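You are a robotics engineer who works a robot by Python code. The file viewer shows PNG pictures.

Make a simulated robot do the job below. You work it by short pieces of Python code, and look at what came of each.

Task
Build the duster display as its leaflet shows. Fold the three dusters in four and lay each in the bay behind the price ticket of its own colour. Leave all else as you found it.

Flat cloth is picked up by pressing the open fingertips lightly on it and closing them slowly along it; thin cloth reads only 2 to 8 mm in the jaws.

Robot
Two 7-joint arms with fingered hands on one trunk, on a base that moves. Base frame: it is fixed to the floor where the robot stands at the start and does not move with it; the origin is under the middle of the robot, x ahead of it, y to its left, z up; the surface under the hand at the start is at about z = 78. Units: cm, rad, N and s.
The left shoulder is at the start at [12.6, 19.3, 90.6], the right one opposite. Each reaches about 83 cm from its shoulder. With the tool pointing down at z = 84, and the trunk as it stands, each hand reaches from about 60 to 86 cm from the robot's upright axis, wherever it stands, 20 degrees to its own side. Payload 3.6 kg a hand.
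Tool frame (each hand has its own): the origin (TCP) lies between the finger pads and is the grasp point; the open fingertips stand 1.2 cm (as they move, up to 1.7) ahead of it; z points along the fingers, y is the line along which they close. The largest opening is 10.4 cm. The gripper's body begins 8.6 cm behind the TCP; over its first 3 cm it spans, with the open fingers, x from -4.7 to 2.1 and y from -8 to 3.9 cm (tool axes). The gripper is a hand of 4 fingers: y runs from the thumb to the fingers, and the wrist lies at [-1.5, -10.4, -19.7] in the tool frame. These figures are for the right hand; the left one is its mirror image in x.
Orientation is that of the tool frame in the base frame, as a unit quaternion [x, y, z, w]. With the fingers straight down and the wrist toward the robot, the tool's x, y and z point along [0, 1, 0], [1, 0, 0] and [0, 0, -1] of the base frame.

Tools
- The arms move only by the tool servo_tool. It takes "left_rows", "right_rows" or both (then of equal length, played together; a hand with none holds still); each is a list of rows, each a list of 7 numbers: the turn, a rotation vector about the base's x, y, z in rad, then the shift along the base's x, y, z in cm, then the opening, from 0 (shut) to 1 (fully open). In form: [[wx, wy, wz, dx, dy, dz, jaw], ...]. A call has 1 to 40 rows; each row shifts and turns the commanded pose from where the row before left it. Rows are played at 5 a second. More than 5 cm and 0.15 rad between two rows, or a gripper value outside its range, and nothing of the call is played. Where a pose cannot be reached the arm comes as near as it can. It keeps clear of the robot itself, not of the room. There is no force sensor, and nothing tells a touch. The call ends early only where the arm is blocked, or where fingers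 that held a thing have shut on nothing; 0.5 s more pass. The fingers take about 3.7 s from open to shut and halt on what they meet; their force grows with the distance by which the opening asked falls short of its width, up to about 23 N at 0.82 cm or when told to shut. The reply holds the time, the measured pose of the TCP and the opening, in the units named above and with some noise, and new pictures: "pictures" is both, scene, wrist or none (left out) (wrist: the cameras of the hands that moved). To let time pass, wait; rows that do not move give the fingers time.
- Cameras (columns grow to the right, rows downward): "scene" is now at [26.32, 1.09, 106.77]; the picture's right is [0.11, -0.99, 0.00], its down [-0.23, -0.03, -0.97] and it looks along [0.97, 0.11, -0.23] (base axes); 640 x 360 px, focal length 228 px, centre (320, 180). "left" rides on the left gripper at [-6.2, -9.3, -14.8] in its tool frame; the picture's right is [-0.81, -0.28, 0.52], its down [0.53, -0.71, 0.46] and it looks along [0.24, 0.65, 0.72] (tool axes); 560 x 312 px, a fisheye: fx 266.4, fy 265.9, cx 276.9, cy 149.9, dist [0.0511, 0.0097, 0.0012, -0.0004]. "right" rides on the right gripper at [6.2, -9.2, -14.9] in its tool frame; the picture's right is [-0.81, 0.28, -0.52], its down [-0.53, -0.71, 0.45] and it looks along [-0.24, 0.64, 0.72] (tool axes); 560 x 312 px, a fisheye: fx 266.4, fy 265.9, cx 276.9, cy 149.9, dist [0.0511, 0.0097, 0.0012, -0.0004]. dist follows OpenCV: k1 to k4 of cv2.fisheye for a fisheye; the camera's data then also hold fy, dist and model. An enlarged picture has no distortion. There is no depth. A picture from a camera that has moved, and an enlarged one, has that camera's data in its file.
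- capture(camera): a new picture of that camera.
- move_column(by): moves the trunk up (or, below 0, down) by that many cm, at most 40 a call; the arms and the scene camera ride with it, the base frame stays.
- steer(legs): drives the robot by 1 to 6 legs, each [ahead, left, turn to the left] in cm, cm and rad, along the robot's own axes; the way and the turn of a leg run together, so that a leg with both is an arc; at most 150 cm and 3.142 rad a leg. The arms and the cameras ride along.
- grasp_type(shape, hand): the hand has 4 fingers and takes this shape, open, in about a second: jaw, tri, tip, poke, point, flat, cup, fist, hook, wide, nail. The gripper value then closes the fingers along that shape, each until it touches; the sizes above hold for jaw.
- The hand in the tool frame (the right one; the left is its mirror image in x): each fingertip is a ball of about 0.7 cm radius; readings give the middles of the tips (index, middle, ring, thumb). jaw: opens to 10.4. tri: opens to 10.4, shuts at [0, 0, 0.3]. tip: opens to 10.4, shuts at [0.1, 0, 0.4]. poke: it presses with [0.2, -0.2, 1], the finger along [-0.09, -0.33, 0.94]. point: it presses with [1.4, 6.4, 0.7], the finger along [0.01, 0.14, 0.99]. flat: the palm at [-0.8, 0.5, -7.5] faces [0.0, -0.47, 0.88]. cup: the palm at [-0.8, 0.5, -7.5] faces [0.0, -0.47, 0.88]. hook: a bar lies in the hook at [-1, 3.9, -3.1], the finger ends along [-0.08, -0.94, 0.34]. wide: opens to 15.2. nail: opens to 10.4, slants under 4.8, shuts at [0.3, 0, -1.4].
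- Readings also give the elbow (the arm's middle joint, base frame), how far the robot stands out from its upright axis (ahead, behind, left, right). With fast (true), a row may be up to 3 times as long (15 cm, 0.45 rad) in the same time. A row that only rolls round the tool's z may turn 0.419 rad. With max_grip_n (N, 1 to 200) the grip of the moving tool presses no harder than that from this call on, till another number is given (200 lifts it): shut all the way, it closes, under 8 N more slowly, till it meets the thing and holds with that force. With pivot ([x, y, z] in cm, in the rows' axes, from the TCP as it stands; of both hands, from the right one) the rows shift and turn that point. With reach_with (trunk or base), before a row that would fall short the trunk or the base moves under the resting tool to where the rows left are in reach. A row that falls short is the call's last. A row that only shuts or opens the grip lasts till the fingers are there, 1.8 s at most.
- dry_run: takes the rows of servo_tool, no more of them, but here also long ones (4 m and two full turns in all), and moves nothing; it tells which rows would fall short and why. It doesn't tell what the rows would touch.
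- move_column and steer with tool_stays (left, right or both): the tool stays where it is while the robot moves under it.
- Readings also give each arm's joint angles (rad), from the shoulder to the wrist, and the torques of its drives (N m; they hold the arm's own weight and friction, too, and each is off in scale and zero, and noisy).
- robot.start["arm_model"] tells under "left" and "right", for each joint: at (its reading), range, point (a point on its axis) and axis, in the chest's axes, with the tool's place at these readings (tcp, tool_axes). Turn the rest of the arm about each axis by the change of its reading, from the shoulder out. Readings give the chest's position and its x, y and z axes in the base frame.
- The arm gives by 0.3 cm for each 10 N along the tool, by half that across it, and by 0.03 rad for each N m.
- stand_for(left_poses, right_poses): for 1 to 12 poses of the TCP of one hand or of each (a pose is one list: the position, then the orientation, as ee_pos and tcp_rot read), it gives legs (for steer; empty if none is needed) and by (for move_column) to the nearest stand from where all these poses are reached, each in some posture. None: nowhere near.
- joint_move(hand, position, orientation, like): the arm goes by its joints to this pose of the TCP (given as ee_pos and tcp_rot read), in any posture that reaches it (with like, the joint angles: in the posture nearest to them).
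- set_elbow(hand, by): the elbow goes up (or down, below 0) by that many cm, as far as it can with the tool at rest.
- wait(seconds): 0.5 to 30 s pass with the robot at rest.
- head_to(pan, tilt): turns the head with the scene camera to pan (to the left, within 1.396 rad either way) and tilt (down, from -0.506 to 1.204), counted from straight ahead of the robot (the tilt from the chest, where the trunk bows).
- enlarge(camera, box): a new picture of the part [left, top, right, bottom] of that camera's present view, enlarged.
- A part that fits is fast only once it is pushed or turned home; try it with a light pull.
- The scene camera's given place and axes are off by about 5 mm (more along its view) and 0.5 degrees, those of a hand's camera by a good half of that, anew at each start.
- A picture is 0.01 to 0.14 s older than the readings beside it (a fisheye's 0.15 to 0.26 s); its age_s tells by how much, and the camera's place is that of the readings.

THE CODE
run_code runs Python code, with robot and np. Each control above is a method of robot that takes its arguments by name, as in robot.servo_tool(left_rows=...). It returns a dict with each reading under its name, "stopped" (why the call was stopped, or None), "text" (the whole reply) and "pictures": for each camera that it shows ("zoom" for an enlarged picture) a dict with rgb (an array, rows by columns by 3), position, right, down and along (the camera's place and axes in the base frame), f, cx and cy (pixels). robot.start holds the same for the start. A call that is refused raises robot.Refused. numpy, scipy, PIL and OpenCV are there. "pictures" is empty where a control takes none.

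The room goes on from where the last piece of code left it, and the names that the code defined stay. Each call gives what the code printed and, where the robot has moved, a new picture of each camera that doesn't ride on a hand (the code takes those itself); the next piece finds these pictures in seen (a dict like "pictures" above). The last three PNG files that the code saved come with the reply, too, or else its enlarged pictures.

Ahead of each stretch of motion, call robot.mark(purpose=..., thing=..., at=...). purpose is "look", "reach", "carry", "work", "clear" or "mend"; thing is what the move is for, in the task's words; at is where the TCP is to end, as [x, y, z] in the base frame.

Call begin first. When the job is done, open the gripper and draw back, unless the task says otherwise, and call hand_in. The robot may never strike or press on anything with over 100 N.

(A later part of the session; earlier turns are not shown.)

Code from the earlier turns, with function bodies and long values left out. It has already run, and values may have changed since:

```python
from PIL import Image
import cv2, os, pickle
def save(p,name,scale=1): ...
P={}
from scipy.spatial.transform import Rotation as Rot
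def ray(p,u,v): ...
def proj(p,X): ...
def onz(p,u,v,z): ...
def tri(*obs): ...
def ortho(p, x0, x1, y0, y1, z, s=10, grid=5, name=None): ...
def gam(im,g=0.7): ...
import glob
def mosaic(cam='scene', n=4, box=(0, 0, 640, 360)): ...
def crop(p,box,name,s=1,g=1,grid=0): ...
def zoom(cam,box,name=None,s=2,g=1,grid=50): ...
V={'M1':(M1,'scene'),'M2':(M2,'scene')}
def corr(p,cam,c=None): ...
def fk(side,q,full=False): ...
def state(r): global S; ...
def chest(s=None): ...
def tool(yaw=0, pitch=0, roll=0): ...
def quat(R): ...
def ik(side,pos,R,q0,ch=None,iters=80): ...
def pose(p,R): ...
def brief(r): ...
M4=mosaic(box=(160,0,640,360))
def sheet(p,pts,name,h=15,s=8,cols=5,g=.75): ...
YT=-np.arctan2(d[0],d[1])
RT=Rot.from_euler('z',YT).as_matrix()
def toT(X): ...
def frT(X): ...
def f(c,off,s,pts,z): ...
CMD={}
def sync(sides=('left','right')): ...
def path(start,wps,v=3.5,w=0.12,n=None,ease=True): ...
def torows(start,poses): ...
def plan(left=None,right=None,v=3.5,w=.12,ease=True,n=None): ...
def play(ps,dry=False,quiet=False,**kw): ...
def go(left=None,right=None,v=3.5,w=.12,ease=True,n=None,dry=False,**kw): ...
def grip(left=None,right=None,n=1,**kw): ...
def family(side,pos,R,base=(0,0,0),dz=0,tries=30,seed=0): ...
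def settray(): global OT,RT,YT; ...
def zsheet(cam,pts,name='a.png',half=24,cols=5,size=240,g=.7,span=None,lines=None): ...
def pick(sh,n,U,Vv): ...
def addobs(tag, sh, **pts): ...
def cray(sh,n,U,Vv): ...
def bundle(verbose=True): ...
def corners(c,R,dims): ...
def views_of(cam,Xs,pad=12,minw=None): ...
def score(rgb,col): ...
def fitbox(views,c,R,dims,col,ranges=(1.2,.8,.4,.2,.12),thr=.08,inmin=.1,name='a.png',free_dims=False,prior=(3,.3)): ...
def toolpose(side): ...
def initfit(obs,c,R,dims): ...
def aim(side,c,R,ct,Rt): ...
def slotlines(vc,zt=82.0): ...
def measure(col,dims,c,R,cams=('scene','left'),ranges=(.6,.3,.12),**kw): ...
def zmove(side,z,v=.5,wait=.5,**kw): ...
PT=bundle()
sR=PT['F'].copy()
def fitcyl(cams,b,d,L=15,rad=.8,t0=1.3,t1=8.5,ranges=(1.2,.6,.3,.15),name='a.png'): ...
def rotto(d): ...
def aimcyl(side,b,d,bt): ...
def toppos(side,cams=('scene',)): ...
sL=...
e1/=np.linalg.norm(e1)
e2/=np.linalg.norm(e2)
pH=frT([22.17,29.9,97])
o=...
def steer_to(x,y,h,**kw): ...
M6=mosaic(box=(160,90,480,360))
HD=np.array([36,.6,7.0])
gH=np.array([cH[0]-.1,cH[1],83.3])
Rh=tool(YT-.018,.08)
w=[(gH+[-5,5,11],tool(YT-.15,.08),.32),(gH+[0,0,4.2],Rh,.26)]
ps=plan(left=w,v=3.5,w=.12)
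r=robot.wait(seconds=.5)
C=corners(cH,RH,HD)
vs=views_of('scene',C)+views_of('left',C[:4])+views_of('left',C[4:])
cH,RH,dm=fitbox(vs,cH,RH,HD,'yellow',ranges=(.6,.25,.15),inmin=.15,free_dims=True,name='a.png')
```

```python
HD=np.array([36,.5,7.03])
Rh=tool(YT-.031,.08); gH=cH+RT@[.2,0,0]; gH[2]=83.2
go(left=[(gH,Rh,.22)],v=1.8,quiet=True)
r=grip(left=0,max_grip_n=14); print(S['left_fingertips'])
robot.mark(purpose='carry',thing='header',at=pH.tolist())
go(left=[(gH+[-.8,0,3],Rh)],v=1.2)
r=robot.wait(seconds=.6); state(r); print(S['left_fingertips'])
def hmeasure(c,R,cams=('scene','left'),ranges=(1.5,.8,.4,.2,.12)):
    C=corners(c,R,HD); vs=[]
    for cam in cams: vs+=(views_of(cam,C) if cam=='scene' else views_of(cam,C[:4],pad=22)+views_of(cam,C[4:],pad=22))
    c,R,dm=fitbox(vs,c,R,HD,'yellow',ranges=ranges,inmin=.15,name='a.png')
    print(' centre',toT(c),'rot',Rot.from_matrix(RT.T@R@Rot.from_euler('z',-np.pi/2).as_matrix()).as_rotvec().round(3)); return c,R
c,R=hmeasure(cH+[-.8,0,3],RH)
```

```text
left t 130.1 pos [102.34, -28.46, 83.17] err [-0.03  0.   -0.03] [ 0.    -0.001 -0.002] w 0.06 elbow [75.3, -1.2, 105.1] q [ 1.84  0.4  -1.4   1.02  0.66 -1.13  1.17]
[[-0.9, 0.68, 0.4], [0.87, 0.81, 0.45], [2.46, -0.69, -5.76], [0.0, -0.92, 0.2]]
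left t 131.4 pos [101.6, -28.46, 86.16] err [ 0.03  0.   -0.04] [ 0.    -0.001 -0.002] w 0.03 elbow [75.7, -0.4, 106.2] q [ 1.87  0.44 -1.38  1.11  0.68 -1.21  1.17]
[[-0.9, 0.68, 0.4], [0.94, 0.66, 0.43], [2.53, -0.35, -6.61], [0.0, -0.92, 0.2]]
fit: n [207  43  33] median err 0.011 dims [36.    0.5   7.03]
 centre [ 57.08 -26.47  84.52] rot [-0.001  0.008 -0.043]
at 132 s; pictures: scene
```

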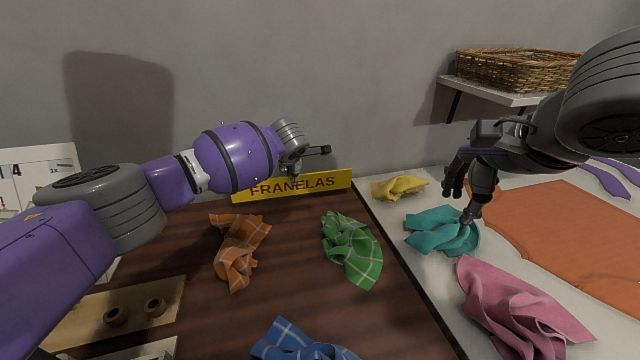

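```python
pt,Rt=toolpose('left'); relRH=R.T@Rt; relpH=R.T@(pt-c); print(relpH)
RHt=RT@Rot.from_euler('z',np.pi/2).as_matrix()
cHt=frT([22.2,29.9,95.8+3.5])
pF=cHt+RHt@relpH; RF=RHt@relRH
B1=(23.3,0.3,0.0); b=S['robot x, y, heading']; dR=Rot.from_euler('z',b[2]-B1[2]).as_matrix()
pN=dR@(pF-[B1[0],B1[1],0])+[b[0],b[1],0]; RN=dR@RF; print(pN)
p0=CMD['left'][0]
ps=plan(left=[(p0+[-4,2,8],tool(YT-.12,.08)),(pN,RN)],v=2.8,w=.08); play(ps,dry=True); play(ps)
r=steer_to(*B1)
r=robot.head_to(pan=0.6,tilt=0.62); state(r); print(S['left_fingertips'])
pt,Rt=toolpose('left'); R=Rt@relRH.T; c=pt-R@relpH
c,R=hmeasure(c,R)
save(robot.capture(camera='left')['pictures']['left'],'b.png',2)
```

```text
[-0.05285447 -0.10396891  1.65718407]
[ 86.17667743  -5.34455193 100.95718407]
16 rows: every row is in reach
left fingertips at the last pose, as now bent (base frame): [[86.3, -6.5, 100.7], [87.3, -5.0, 100.7], [86.7, -2.7, 107.5], [85.4, -4.8, 100.6]]
left t 135.7 pos [86.13, -5.35, 100.96] err [-0.05 -0.01  0.  ] [ 0.    -0.003 -0.003] w 0.06 elbow [65.4, 28.3, 112.8] q [ 1.94  1.47 -1.13  2.21  1.25 -1.22  0.71]
stopped None t 137.8 base [23.66, -0.29, 0.006] L [71.54, 30.7, 100.98] 0.06 R [74.23, -15.75, 101.01] 4.56
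[[-0.9, 0.68, 0.4], [0.94, 0.66, 0.43], [2.46, -0.46, -6.52], [0.0, -0.92, 0.2]]
fit: n [216  35  32] median err 0.022 dims [36.    0.5   7.03]
 centre [22.09 29.89 99.36] rot [-0.006 -0.011  0.015]
at 139 s; pictures: scene, b.png
```

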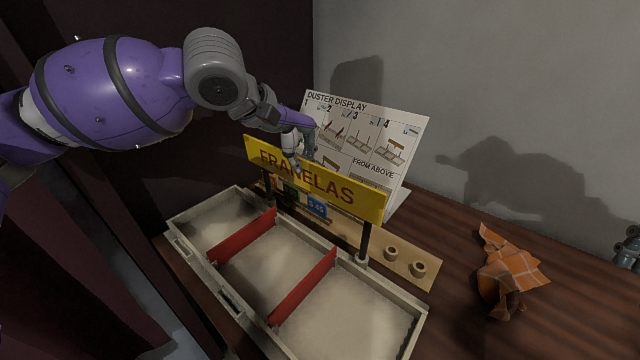

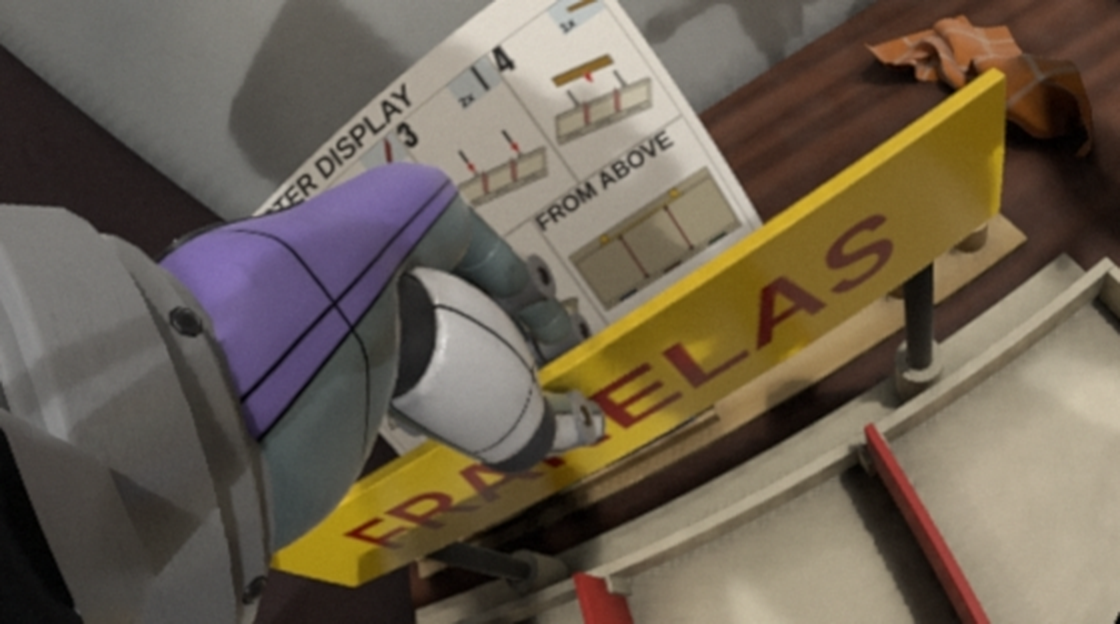

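```python
bR,dR_=fitcyl(('scene','left','right'),sR*[1,1,0]+[0,0,79],np.array([0,0,1.]),t0=4.8,t1=10.5,ranges=(.5,.3,.15),name='a.png')
bL,dL_=fitcyl(('scene','left'),sL*[1,1,0]+[0,0,79],np.array([0,0,1.]),t0=4.8,t1=10.5,ranges=(.5,.3,.15),name='b.png')
print(toT(bR+15*dR_),toT(bL+15*dL_),toT(sR),toT(sL))
save(robot.capture(camera='right')['pictures']['right'],'c.png',2)
```

```text
fit n [40 40 26] med 0.016 bottom [24.05 14.91 79.  ] axis [ 0.005 -0.005  1.   ]
fit n [41 30] med 0.026 bottom [25.54 47.44 79.  ] axis [-0.111 -0.198  0.974]
[24.12 14.84 94.  ] [23.87 44.47 93.61] [23.99 14.9  83.02] [23.97 44.88 83.02]
at 139 s; pictures: b.png, c.png
```

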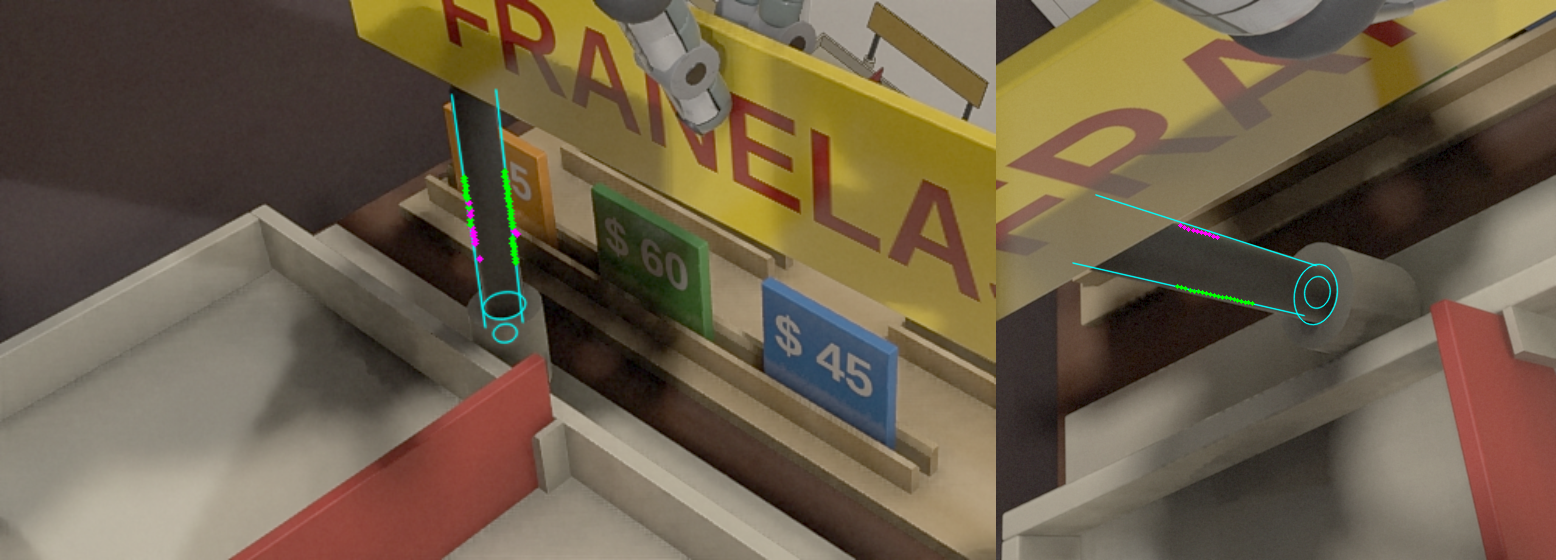

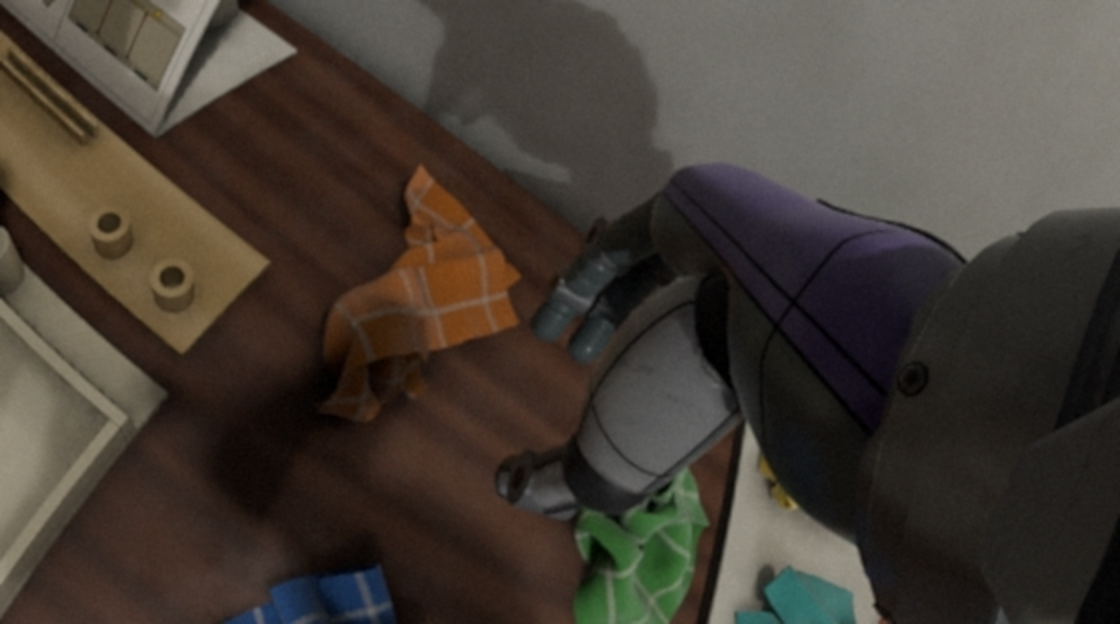

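```python
p,Rn=aim('left',c,R,frT([22.28,29.87,94.4+3.515]),RHt)
tq0=np.array(S['left_joint torques'])
go(left=[(p,Rn)],v=.7,w=.02)
r=robot.wait(seconds=.5); state(r)
c,R=hmeasure(frT([22.28,29.87,97.9]),RHt,ranges=(.6,.3,.12))
print('sleeves',toT(c+R@[-14.98,-1.78,-3.5]),toT(c+R@[14.98,-1.78,-3.5]))
```

```text
left t 140.1 pos [71.74, 30.7, 99.54] err [-0.    0.05  0.01] [-0.001 -0.004 -0.002] w 0.06 elbow [37.1, 50.1, 112.6] q [ 1.91  1.46 -1.15  2.21  1.23 -1.19  0.7 ]
fit: n [204  34  29] median err 0.019 dims [36.    0.5   7.03]
 centre [22.28 29.93 97.98] rot [-0.006 -0.002 -0.008]
sleeves [23.95 14.91 94.58] [24.19 44.87 94.39]
at 141 s; pictures: scene
```

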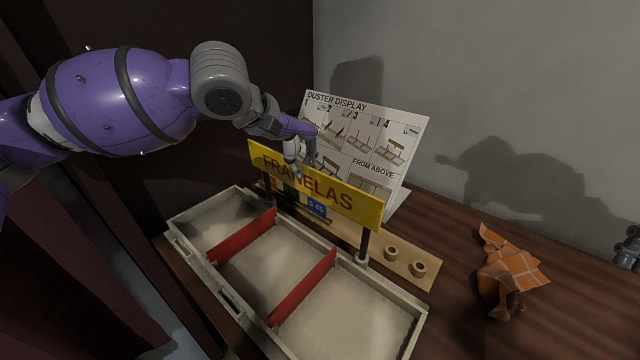

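```python
p,Rn=aim('left',c,R,frT([22.3,29.87,94.1+3.515]),RHt)
robot.mark(purpose='work',thing='header',at=(p+[0,0,-3.2]).tolist())
go(left=[(p,Rn),(p+[0,0,-1.3],Rn)],v=.35,w=.02)
r=robot.wait(seconds=.5); state(r)
c,R=hmeasure(frT([22.3,29.87,96.4]),RHt,ranges=(1.2,.6,.3,.12))
print('sleeves',toT(c+R@[-14.98,-1.78,-3.5]),toT(c+R@[14.98,-1.78,-3.5]),S['left_fingertips'])
```

```text
left t 142.3 pos [71.75, 30.6, 97.86] err [-0.01  0.01 -0.  ] [-0.    -0.002 -0.001] w 0.03 elbow [37.2, 50.1, 112.3] q [ 1.88  1.46 -1.17  2.22  1.18 -1.16  0.73]
fit: n [205  29  26] median err 0.017 dims [36.    0.5   7.03]
 centre [22.29 29.8  96.3 ] rot [-0.002 -0.006 -0.004]
sleeves [24.04 14.81 92.84] [24.15 44.77 92.77] [[-0.8, 0.62, 0.38], [0.79, 0.68, 0.39], [2.46, -0.46, -6.52], [0.0, -0.86, 0.32]]
at 143 s; pictures: scene
```

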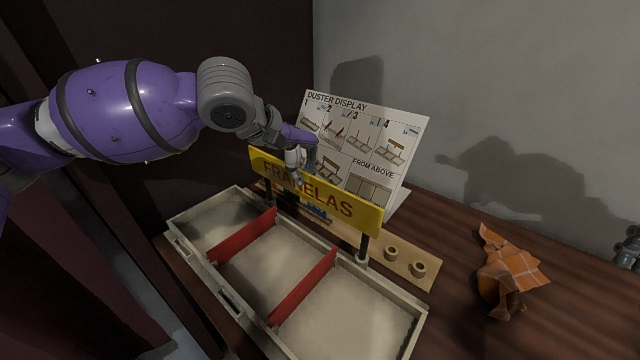

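```python
z0=CMD['left'][0][2]
for dz in(2.0,2.7,3.4,4.1):
    zmove('left',z0-dz,v=.5,wait=0,max_grip_n=200)
    if S['left_ee_pos'][2]-(z0-dz)>.2: break
r=robot.wait(seconds=.5); state(r)
c,R=hmeasure(c-[0,0,z0-S['left_ee_pos'][2]],RHt,ranges=(1.2,.6,.3,.12))
print('sleeves',toT(c+R@[-14.98,-1.78,-3.5]),toT(c+R@[14.98,-1.78,-3.5]),S['left_fingertips'],S['left_ee_pos'])
```

```text
cmd z 95.86  meas 96.45  err [-0.05  0.03  0.59] tq [-5.   0.5 -3.5  0.2  0.6 -0.6 -0.1] w 0.03
fit: n [190  26  24] median err 0.023 dims [36.    0.5   7.03]
 centre [22.19 29.81 94.96] rot [ 0.003 -0.101 -0.004]
sleeves [24.25 14.83 91.61] [24.37 44.79 91.71] [[-0.9, 0.47, 0.33], [1.42, 0.51, 0.32], [2.46, -0.46, -6.52], [0.05, -0.93, 0.27]] [71.72, 30.58, 96.45]
at 144 s; pictures: scene
```

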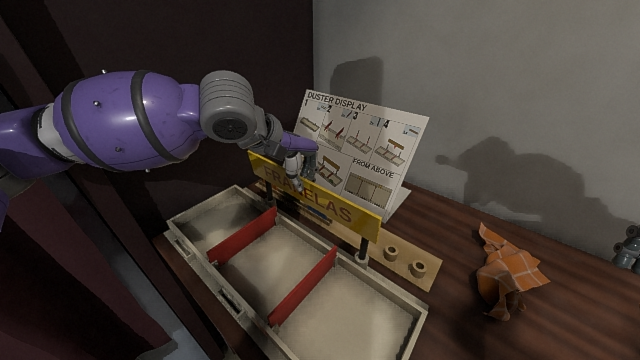

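```python
def handcam(side,p,Rt):
    s=-1 if side=='left' else 1
    m=robot.capture(camera=side)['pictures'][side]; pt,Rn=toolpose(side); dR=Rt@Rn.T
    q=dict(m); q['position']=p+dR@(m['position']-pt)
    for k in('right','down','along'): q[k]=dR@m[k]
    return corr(q,side)
q=handcam('left',np.array([102.31,-28.58,87.46]),tool(YT-.023,.08))
print(proj(q,corners(cH,RH,HD)).round(1)*2)
th=np.linspace(0,2*np.pi,200)
for h in(2.5,3,3.5,4,4.5):
    out=[]
    for sx in(-15,15):
        X=cH+(np.c_[sx+1.5*np.cos(th),-1.78+1.5*np.sin(th),0*th-3.515+h])@RH.T; uv=proj(q,X)*2
        k=np.argmin(uv@[.5,.86]); out.append(uv[k].round(0))
    print(h,out)
zmove('left',96.55,v=.5,wait=.5)
c,R=hmeasure(c,R,ranges=(.8,.4,.2,.12))
print('sleeves',toT(c+R@[-14.98,-1.78,-3.5]),toT(c+R@[14.98,-1.78,-3.5]),S['left_fingertips'])
```

```text
[[ 983.6  273.2]
 [ 993.4  169. ]
 [ 990.4  280.4]
 [1002.8  176.4]
 [ 404.4  589.2]
 [ 309.2  567.2]
 [ 405.2  596.8]
 [ 309.2  576. ]]
2.5 [array([896., 234.]), array([403., 520.])]
3 [array([895., 227.]), array([397., 518.])]
3.5 [array([894., 220.]), array([390., 516.])]
4 [array([893., 213.]), array([384., 514.])]
4.5 [array([892., 206.]), array([377., 512.])]
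cmd z 96.55  meas 96.55  err [-0.02  0.05  0.  ] tq [-0.1  0.2  0.   0.6  0.  -0.   0. ] w 0.03
fit: n [205  24  23] median err 0.019 dims [36.    0.5   7.03]
 centre [22.27 29.88 94.98] rot [ 0.005 -0.084 -0.002]
sleeves [24.31 14.91 91.57] [24.37 44.87 91.72] [[-0.9, 0.47, 0.33], [1.11, 0.7, 0.29], [2.46, -0.46, -6.52], [0.05, -0.83, 0.23]]
at 146 s; pictures: scene
```

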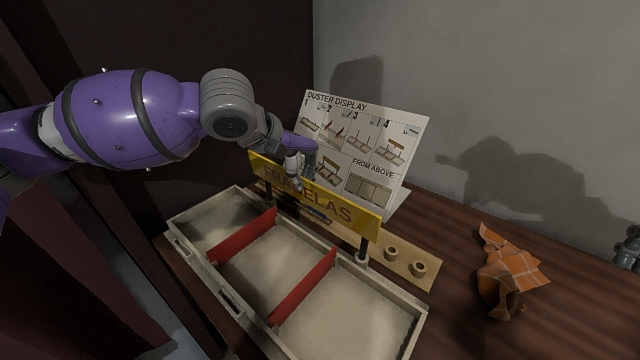

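```python
p,Rn=aim('left',c,R,frT([22.42,29.87,95.15]),RHt)
go(left=[(p,Rn)],v=.4,w=.03)
r=robot.wait(seconds=.5); state(r)
c,R=hmeasure(frT([22.3,29.87,95.1]),RHt,ranges=(.8,.4,.2,.12))
print('sleeves',toT(c+R@[-14.98,-1.78,-3.5]),toT(c+R@[14.98,-1.78,-3.5]))
zmove('left',p[2]-.8,v=.3,wait=.5)
c,R=hmeasure(c-[0,0,.3],R,ranges=(.8,.4,.2,.12))
print('sleeves',toT(c+R@[-14.98,-1.78,-3.5]),toT(c+R@[14.98,-1.78,-3.5]),S['left_fingertips'])
```

```text
left t 146.8 pos [72.09, 30.55, 96.68] err [ 0.05 -0.01 -0.02] [-0.     0.003 -0.001] w 0.03 elbow [39.0, 49.6, 111.8] q [ 1.87  1.4  -1.17  2.15  1.22 -1.23  0.69]
fit: n [215  24  23] median err 0.022 dims [36.    0.5   7.03]
 centre [22.46 29.89 95.14] rot [ 0.006  0.013 -0.004]
sleeves [24.13 14.92 91.52] [24.25 44.88 91.71]
cmd z 95.90  meas 96.52  err [0.   0.   0.62] tq [-4.3  0.2 -3.4  0.5  0.5 -0.6 -0.1] w 0.06
fit: n [224  25  21] median err 0.025 dims [36.    0.5   7.03]
 centre [22.45 29.92 95.06] rot [ 0.007 -0.026 -0.002]
sleeves [24.29 14.96 91.51] [24.35 44.92 91.71] [[-0.86, 0.44, 0.39], [1.11, 0.7, 0.29], [2.46, -0.46, -6.52], [0.1, -0.93, 0.3]]
at 149 s; pictures: scene
```

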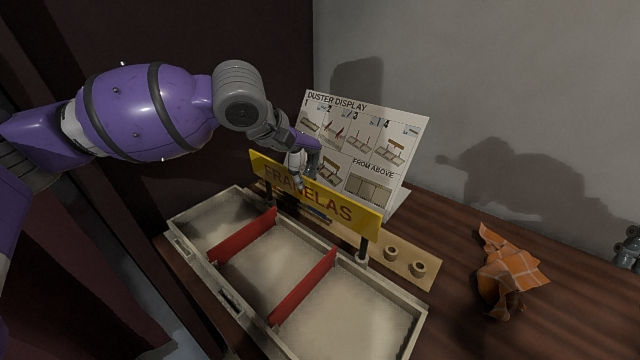

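```python
p=CMD['left'][0].copy(); Rn=CMD['left'][1]; p[2]=96.6
robot.mark(purpose='clear',thing='header',at=(p+[0,0,4]).tolist())
go(left=[(p,Rn,0)],n=1,quiet=True)
grip(left=.26,quiet=True)
Rk=tool(YT,-.3)
gB=frT([31.3,32.9,83.4])
robot.mark(purpose='reach',thing='blue ticket',at=gB.tolist())
w=[(p+[0,0,4.3],Rn,.28),(frT([28.5,32,101.3]),tool(YT,-.12),.3),(frT([32,32.9,97]),Rk,.32),(frT([32,32.9,90]),Rk,.32)]
ps=plan(left=w,v=2.5,w=.09); play(ps,dry=True); play(ps)
r=robot.wait(seconds=.5); state(r)
save(robot.capture(camera='left')['pictures']['left'],'b.png',2)
zoom('scene',[230,70,390,230],'c.png',s=2,g=.7);
```

```text
12 rows: every row is in reach
left fingertips at the last pose, as now bent (base frame): [[83.3, 31.8, 89.1], [83.5, 33.6, 89.0], [82.8, 35.3, 95.6], [79.4, 33.0, 90.4]]
left t 153.6 pos [81.56, 32.9, 90.04] err [-0.01  0.04  0.04] [-0.001 -0.002  0.001] w 3.36 elbow [50.2, 43.9, 109.1] q [ 1.88  0.99 -1.24  1.45  1.31 -1.36  0.35]
at 154 s; pictures: scene, b.png, c.png
```

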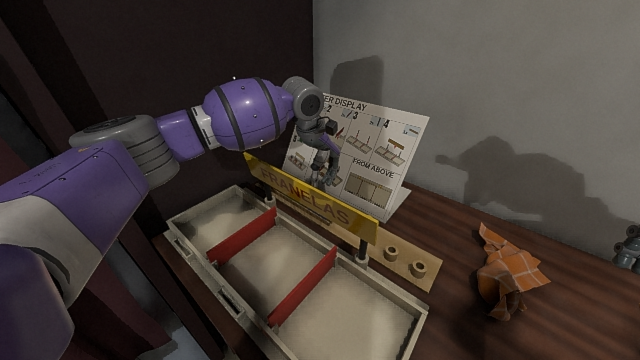

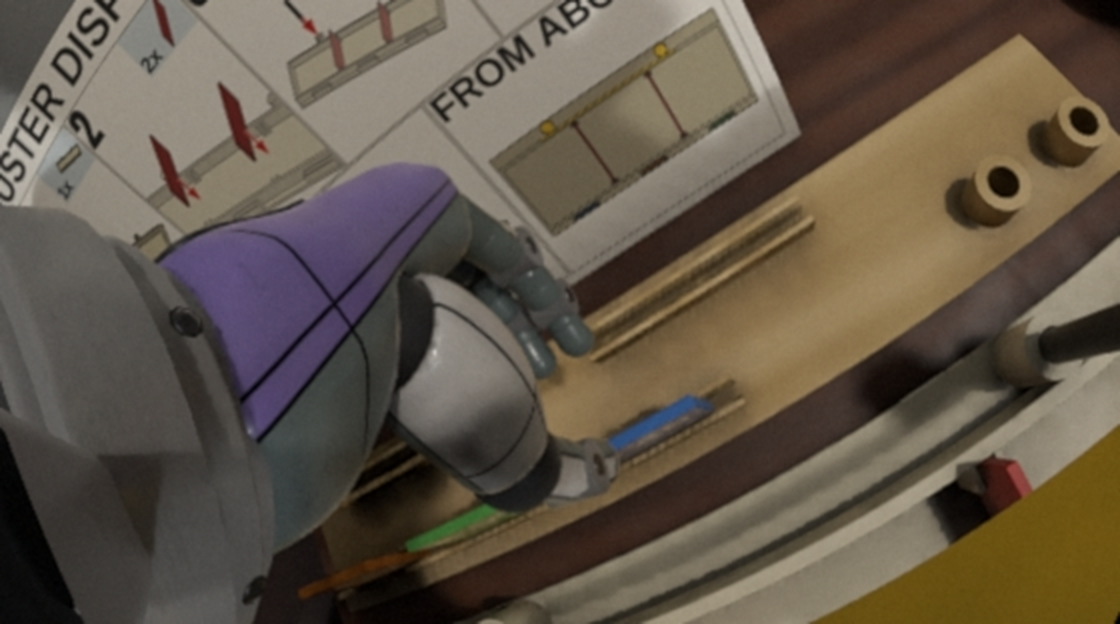

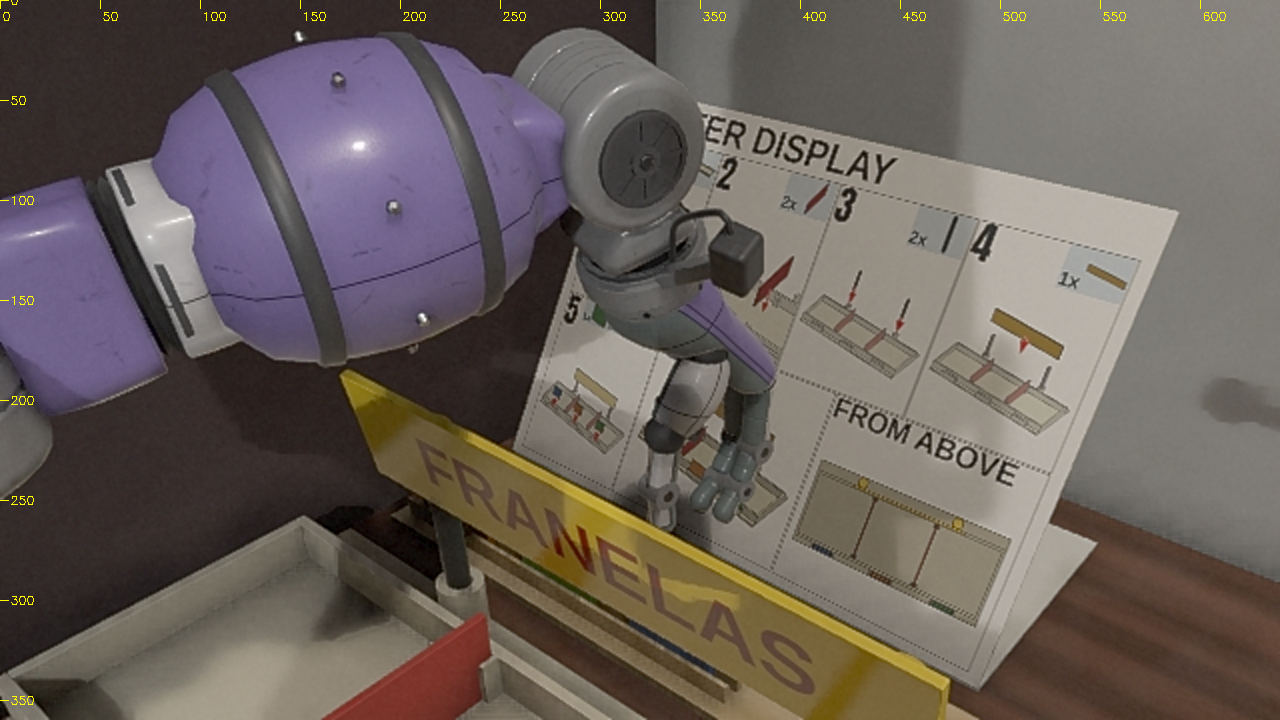

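```python
c,R=hmeasure(frT([22.1,29.87,95.0]),RHt,cams=('scene',),ranges=(1.2,.8,.4,.2,.12))
print('sleeves',toT(c+R@[-14.98,-1.78,-3.5]),toT(c+R@[14.98,-1.78,-3.5]))
print(sorted(glob.glob('*'))[:12])
z6=dict(P['s0']); z6['rgb']=np.array(Image.open('006_zoom.png').convert('RGB')); z6['f']=227.7*8; z6['cx']=(320-175)*8; z6['cy']=(180-165)*8
def rectify(q,a0,a1,b0,b1,s):
    A,B=np.meshgrid(np.arange(a1,a0,-1/s),np.arange(b1,b0,-1/s))
    uv=(proj(q,o+A[...,None]*e1+B[...,None]*e2)-.5).astype(np.float32)
    return cv2.remap(q['rgb'],uv[...,0],uv[...,1],cv2.INTER_CUBIC)
o=PT['LBR']
im=rectify(corr(z6,'scene'),16.5,33,1,13,75); crop({'rgb':im},(0,0,im.shape[1],im.shape[0]),'b.png',g=.6,grid=100)
im=rectify(corr(M4,'scene'),16.5,33,1,13,75); crop({'rgb':im},(0,0,im.shape[1],im.shape[0]),'c.png',g=.7,grid=100)
```

```text
fit: n [184] median err 0.013 dims [36.    0.5   7.03]
 centre [21.35 29.87 94.92] rot [-0.001 -0.15   0.002]
sleeves [23.66 14.89 91.75] [23.6  44.85 91.71]
['a.png', 'b.png', 'c.png', 'left0.png', 'now.json', 'o.png', 'pics', 'printed.txt', 'right0.png', 's1.png']
Traceback (most recent call last):
  File "code69", line 5, in <module>
    z6=dict(P['s0']); z6['rgb']=np.array(Image.open('006_zoom.png').convert('RGB')); z6['f']=227.7*8; z6['cx']=(320-175)*8; z6['cy']=(180-165)*8
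                                         ~~~~~~~~~~^^^^^^^^^^^^^^^^
FileNotFoundError: [Errno 2] No such file or directory: '006_zoom.png'
at 154 s; pictures: a.png
```

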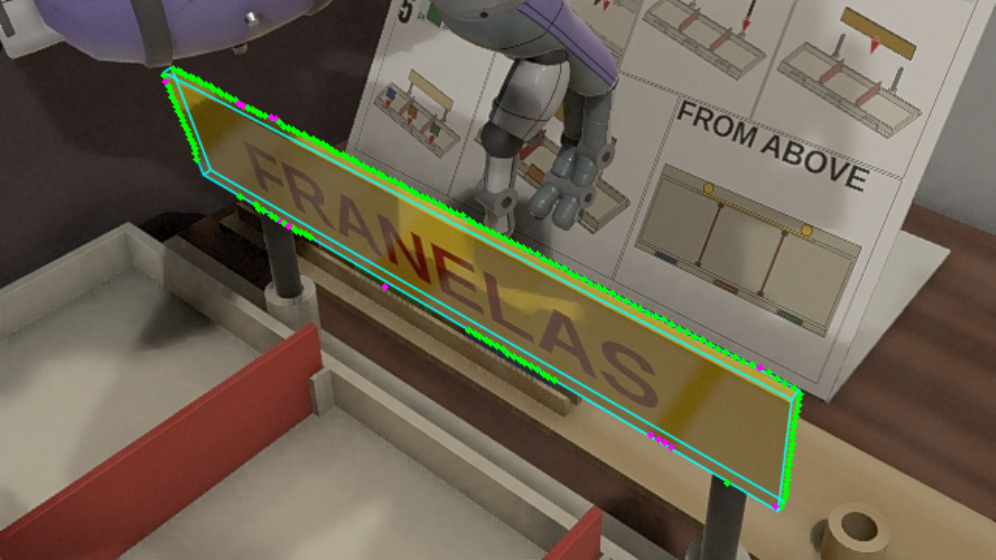

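```python
print(sorted(glob.glob('pics/*'))[:10])
z6=dict(P['s0']); z6['rgb']=np.array(Image.open(glob.glob('pics/006_zoom*')[0]).convert('RGB')); z6['f']=227.7*8; z6['cx']=(320-175)*8; z6['cy']=(180-165)*8
def rectify(q,a0,a1,b0,b1,s):
    A,B=np.meshgrid(np.arange(a1,a0,-1/s),np.arange(b1,b0,-1/s))
    uv=(proj(q,o+A[...,None]*e1+B[...,None]*e2)-.5).astype(np.float32)
    return cv2.remap(q['rgb'],uv[...,0],uv[...,1],cv2.INTER_CUBIC)
o=PT['LBR']
im=rectify(corr(z6,'scene'),16.5,33,1,13,75); crop({'rgb':im},(0,0,im.shape[1],im.shape[0]),'b.png',g=.6,grid=100)
im=rectify(corr(M4,'scene'),16.5,33,1,13,75); crop({'rgb':im},(0,0,im.shape[1],im.shape[0]),'c.png',g=.7,grid=100)
```

```text
['pics/000_left.json', 'pics/000_left.png', 'pics/000_right.json', 'pics/000_right.png', 'pics/000_scene.json', 'pics/000_scene.png', 'pics/001_scene.json', 'pics/001_scene.png', 'pics/002_zoom.json', 'pics/002_zoom.png']
Traceback (most recent call last):
  File "code70", line 3, in <module>
    z6=dict(P['s0']); z6['rgb']=np.array(Image.open(glob.glob('pics/006_zoom*')[0]).convert('RGB')); z6['f']=227.7*8; z6['cx']=(320-175)*8; z6['cy']=(180-165)*8
                                         ~~~~~~~~~~^^^^^^^^^^^^^^^^^^^^^^^^^^^^^^^^
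PIL.UnidentifiedImageError: cannot identify image file 'pics/006_zoom.json'
at 154 s; pictures: none, as the robot has not moved
```

```python
z6=dict(P['s0']); z6['rgb']=np.array(Image.open('pics/006_zoom.png').convert('RGB')); z6['f']=227.7*8; z6['cx']=(320-175)*8; z6['cy']=(180-165)*8
def rectify(q,a0,a1,b0,b1,s):
    A,B=np.meshgrid(np.arange(a1,a0,-1/s),np.arange(b1,b0,-1/s))
    uv=(proj(q,o+A[...,None]*e1+B[...,None]*e2)-.5).astype(np.float32)
    return cv2.remap(q['rgb'],uv[...,0],uv[...,1],cv2.INTER_CUBIC)
o=PT['LBR']
im=rectify(corr(z6,'scene'),16.5,33,1,13,75); crop({'rgb':im},(0,0,im.shape[1],im.shape[0]),'b.png',g=.6,grid=100)
im=rectify(corr(M4,'scene'),16.5,33,1,13,75); crop({'rgb':im},(0,0,im.shape[1],im.shape[0]),'c.png',g=.7,grid=100)
```

```text
at 154 s; pictures: b.png, c.png
```

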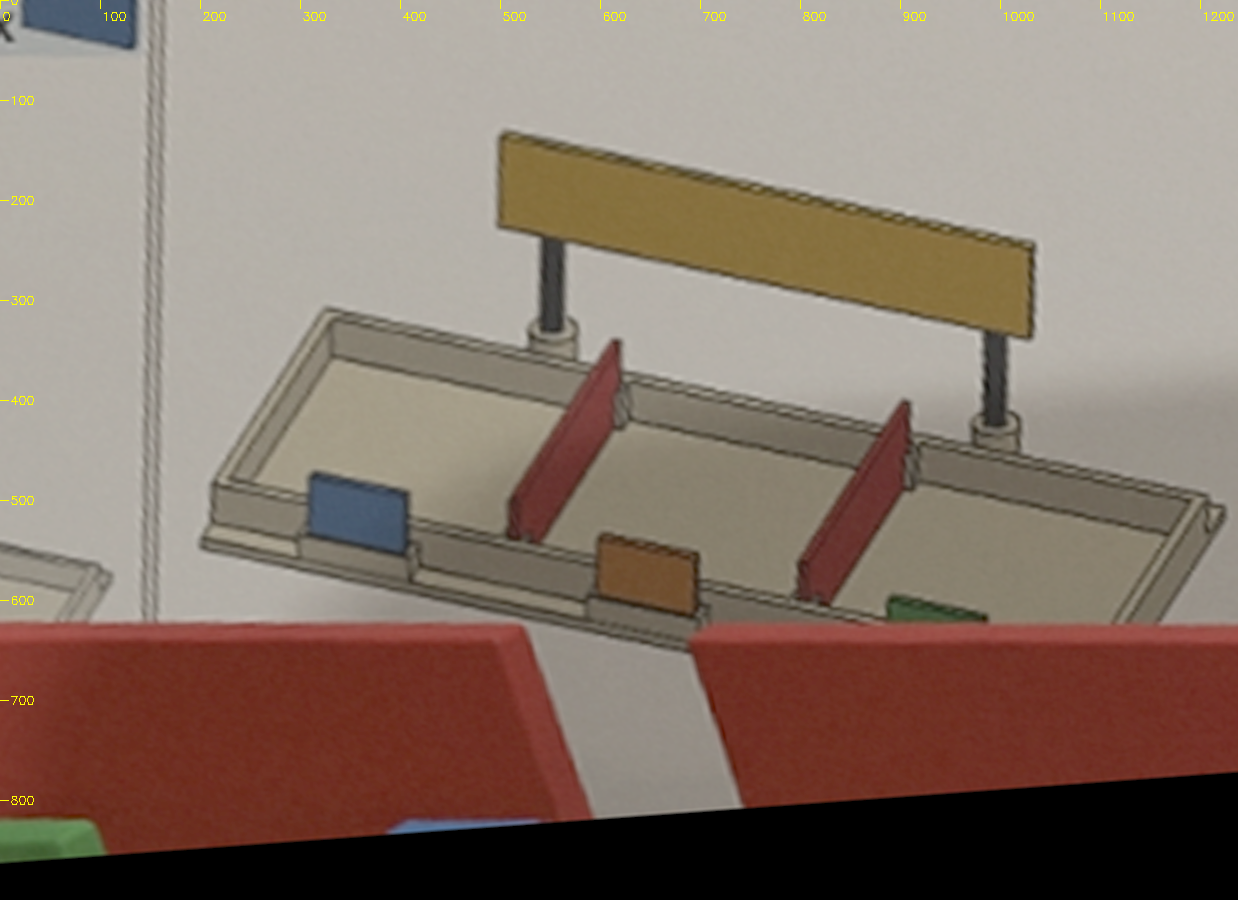

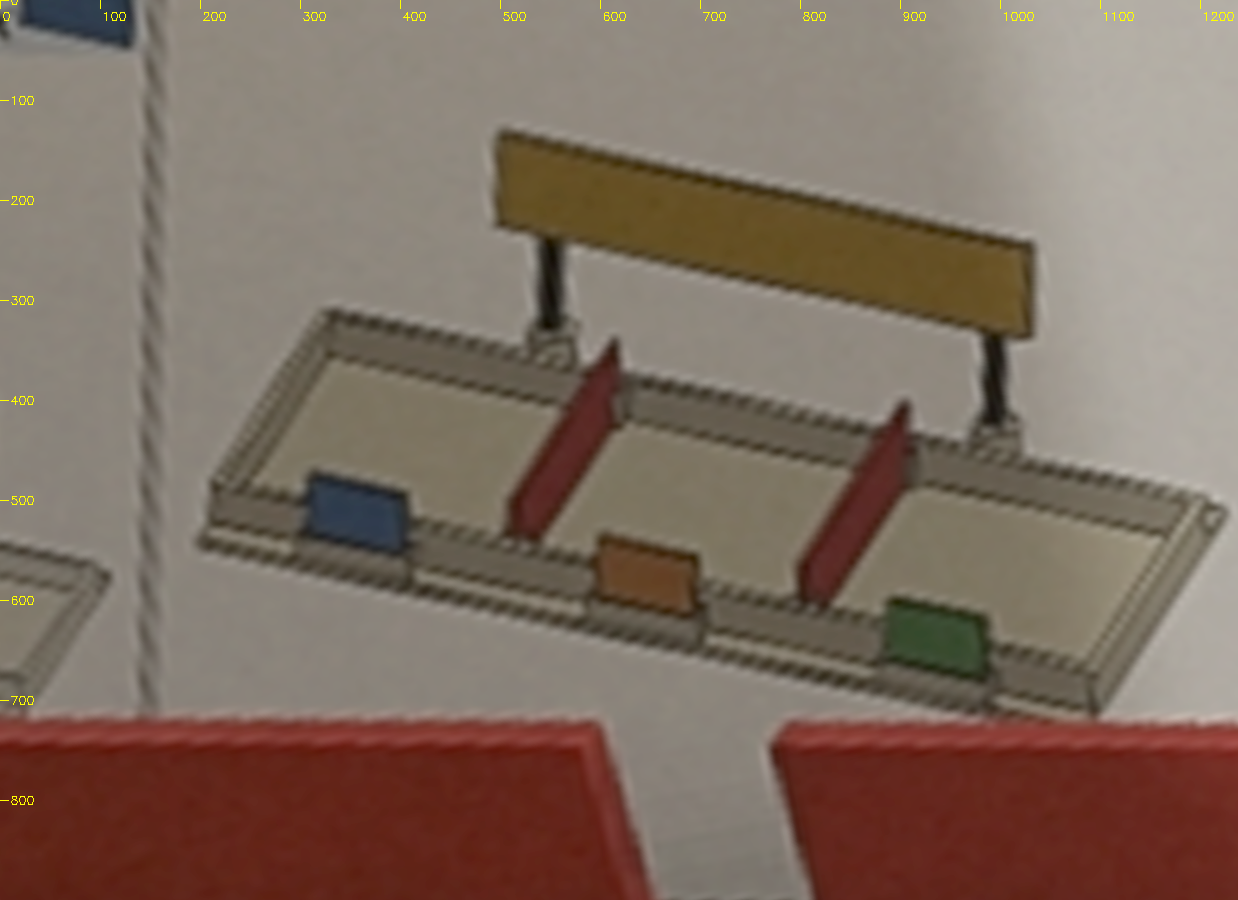

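```python
sh=zsheet('left',{n:PT[n] for n in['H','GTL','GTR','OTL','OTR']},'a.png',size=300,span=4,cols=4)
for nm,uv in [('railF',(744,402)),('railB',(732,380))]:
    print(nm,toT(onz(corr(robot.capture(camera='left')['pictures']['left'],'left'),uv[0]/2,uv[1]/2,80.1)))
zoom('left',[290,160,390,260],'b.png',s=1.5,g=.7);
```

```text
railF [29.73 28.15 80.1 ]
railB [30.98 28.12 80.1 ]
at 154 s; pictures: a.png, b.png
```

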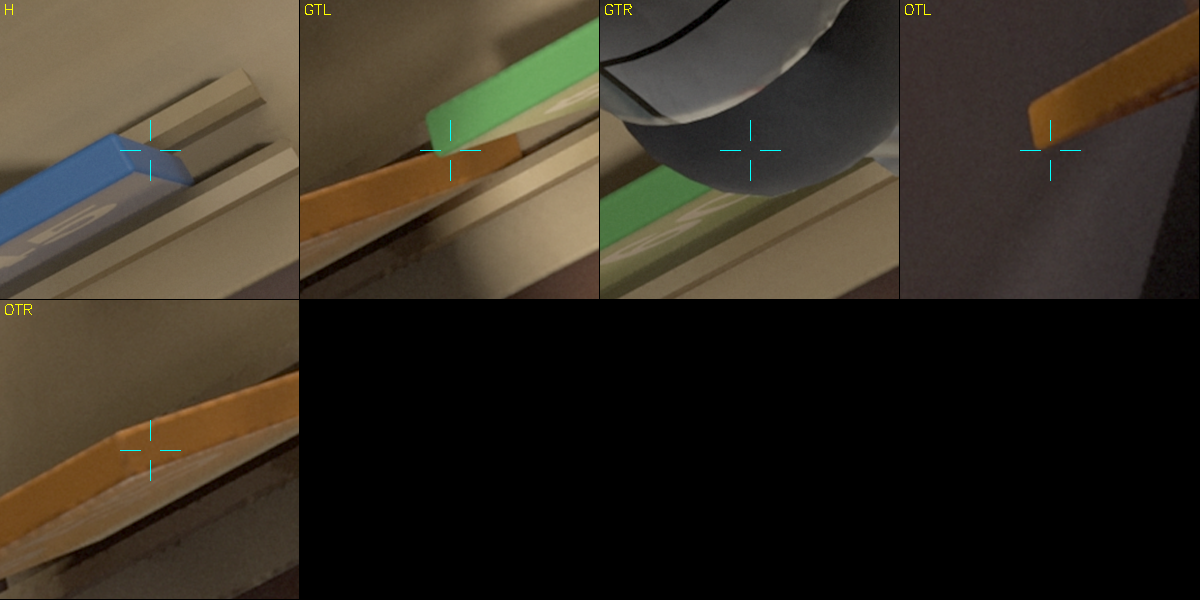

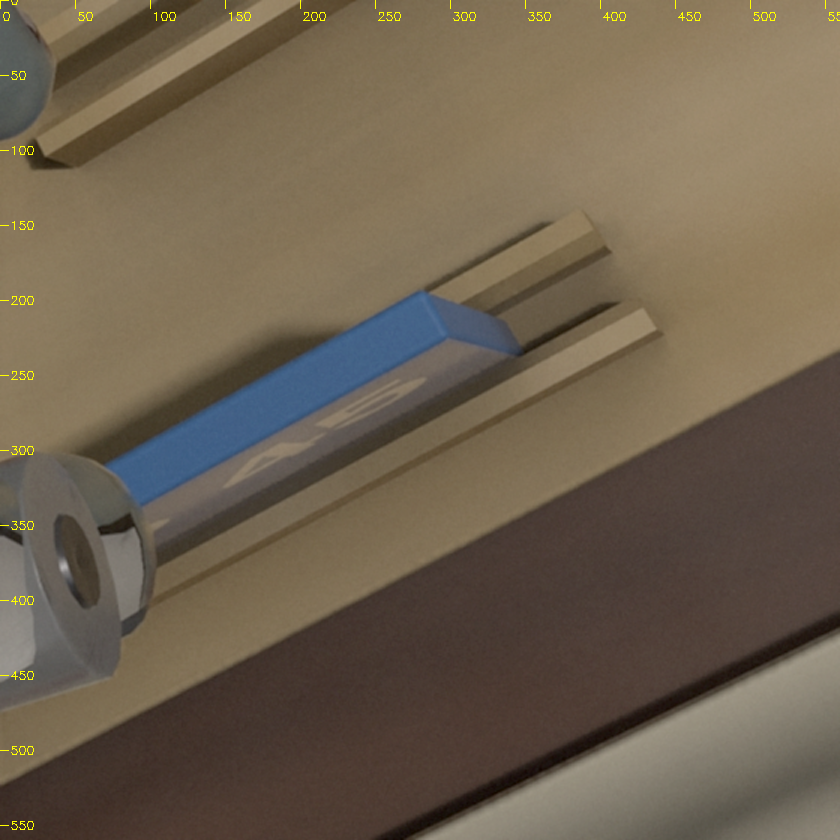

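```python
gB=frT([31.1,32.95,83.5])
go(left=[(frT([31.3,32.95,86]),Rk,.3),(gB,Rk,.24)],v=1.6)
r=grip(left=0,max_grip_n=6); print(S['left_fingertips'])
r=robot.wait(seconds=.5); state(r); print(S['left_gripper_width'],S['left_fingertips'])
save(robot.capture(camera='left')['pictures']['left'],'b.png',2)
zoom('scene',[200,70,390,230],'c.png',s=2,g=.7);
```

```text
left t 155.8 pos [80.67, 32.99, 83.52] err [-0.01  0.    0.02] [-0.001 -0.002  0.001] w 2.32 elbow [49.3, 44.19, 106.6] q [ 1.75  1.   -1.26  1.46  1.26 -1.22  0.37]
left t 157.5 pos [80.7, 32.98, 83.52] err [ 0.02 -0.01  0.02] [-0.003 -0.003  0.002] w 0.2 elbow [49.3, 44.19, 106.6] q [ 1.75  1.   -1.26  1.46  1.26 -1.22  0.37]
[[-0.88, 0.7, 0.53], [0.88, 0.7, 0.48], [2.52, -0.71, -6.07], [0.05, -1.03, 0.2]]
0.17 [[-0.88, 0.7, 0.53], [0.88, 0.7, 0.48], [2.48, -0.6, -6.42], [0.05, -1.03, 0.2]]
at 158 s; pictures: scene, b.png, c.png
```

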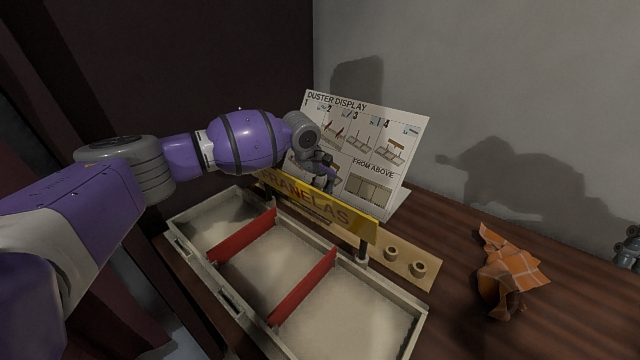

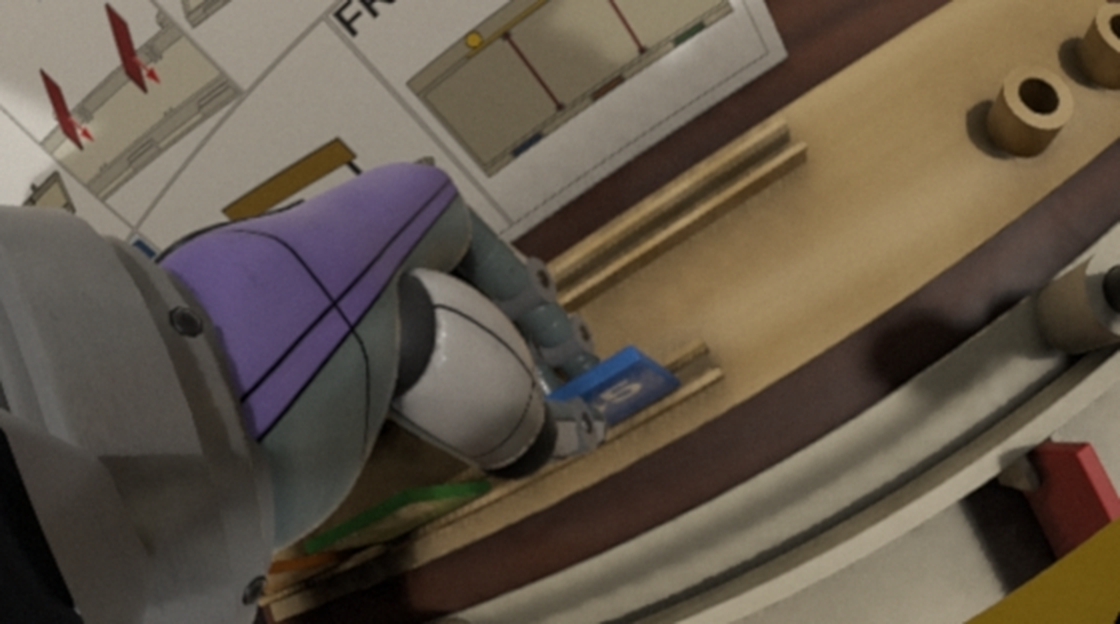

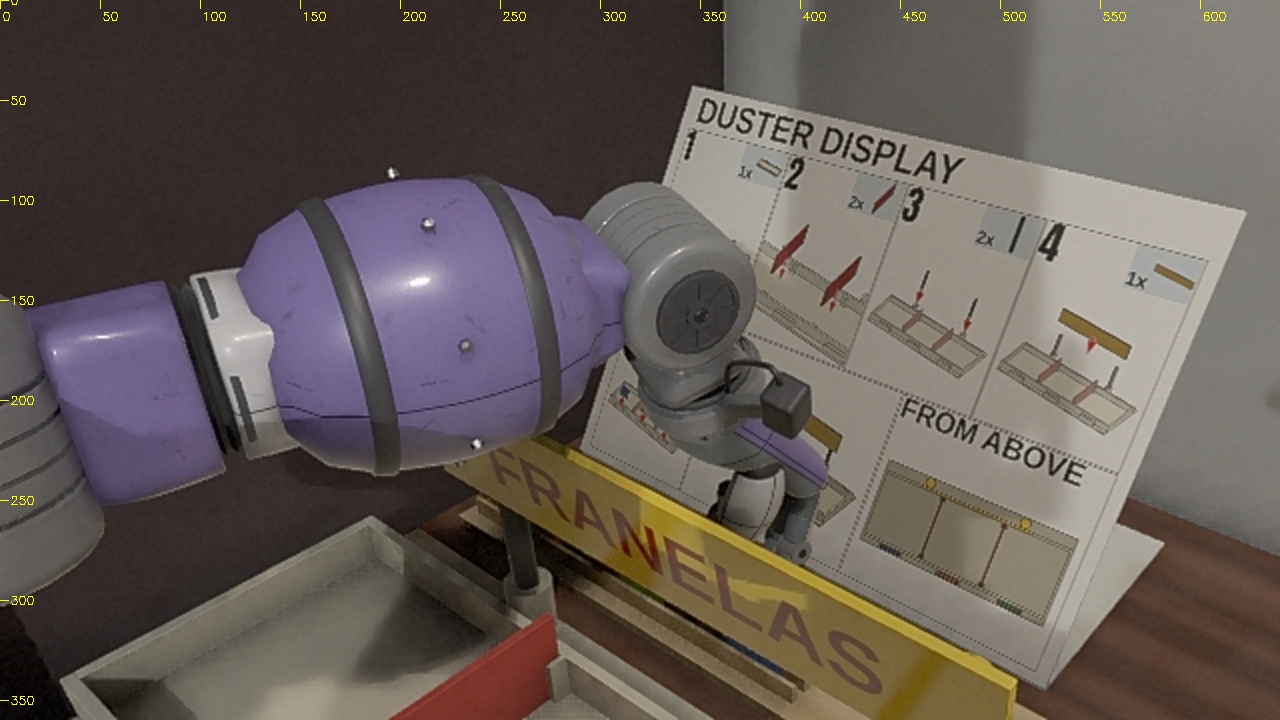

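```python
TD=np.array([6.6,.6,6.0]); RTk=RHt
hold={'blue':49.38,'orange':29.83,'green':10.26}
tB=frT([1.0,hold['blue'],87.3])
robot.mark(purpose='carry',thing='blue ticket',at=(tB-[0,0,3.5]).tolist())
go(left=[(frT([31.5,32.95,86]),Rk)],v=1.2,quiet=True)
w=[(frT([32,33.5,95]),Rk),(frT([30,35.5,104]),tool(YT,-.22)),(frT([21,41,105.5]),tool(YT,-.1)),(frT([8,47.5,99]),tool(YT,0)),(tB+[0,0,3],tool(YT,0)),(tB,tool(YT,0))]
ps=plan(left=w,v=3.5,w=.1); play(ps,dry=True); play(ps,max_grip_n=12)
r=robot.wait(seconds=.8); state(r); print(S['left_gripper_width'],S['left_fingertips'])
def tmeasure(col,c,R,cams=('scene','left'),ranges=(1,.6,.3,.15,.1),**kw):
    C=corners(c,R,TD); vs=[]
    for cam in cams: vs+=views_of(cam,C,pad=18 if cam=='scene' else 25)
    c,R,dm=fitbox(vs,c,R,TD,col,ranges=ranges,name='a.png',**kw)
    print(' centre',toT(c),'rot',Rot.from_matrix(RT.T@R@Rot.from_euler('z',-np.pi/2).as_matrix()).as_rotvec().round(3),'foot',toT(c+R@[-3.3,0,-3]),toT(c+R@[3.3,0,-3])); return c,R
c,R=tmeasure('blue',tB+[0,0,-1.7],RTk,thr=.06,inmin=.05)
```

```text
22 rows: every row is in reach
left fingertips at the last pose, as now bent (base frame): [[52.6, 51.0, 86.9], [52.9, 52.7, 86.9], [51.8, 54.5, 93.9], [51.1, 52.0, 87.0]]
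left t 163.9 pos [52.06, 51.96, 87.31] err [-0.04  0.03  0.01] [-0.001  0.001  0.002] w 0.14 elbow [14.7, 46.0, 112.9] q [ 2.07  2.21 -1.74  2.01  1.75 -0.76 -0.4 ]
0.14 [[-0.95, 0.48, 0.46], [1.02, 0.71, 0.38], [2.49, -0.39, -6.64], [0.03, -0.91, 0.32]]
fit: n [57 52] median err 0.017 dims [6.6 0.6 6. ]
 centre [ 0.85 49.62 85.55] rot [ 0.    -0.025 -0.009] foot [ 0.9  46.32 82.55] [ 0.95 52.92 82.55]
at 166 s; pictures: scene, a.png
```

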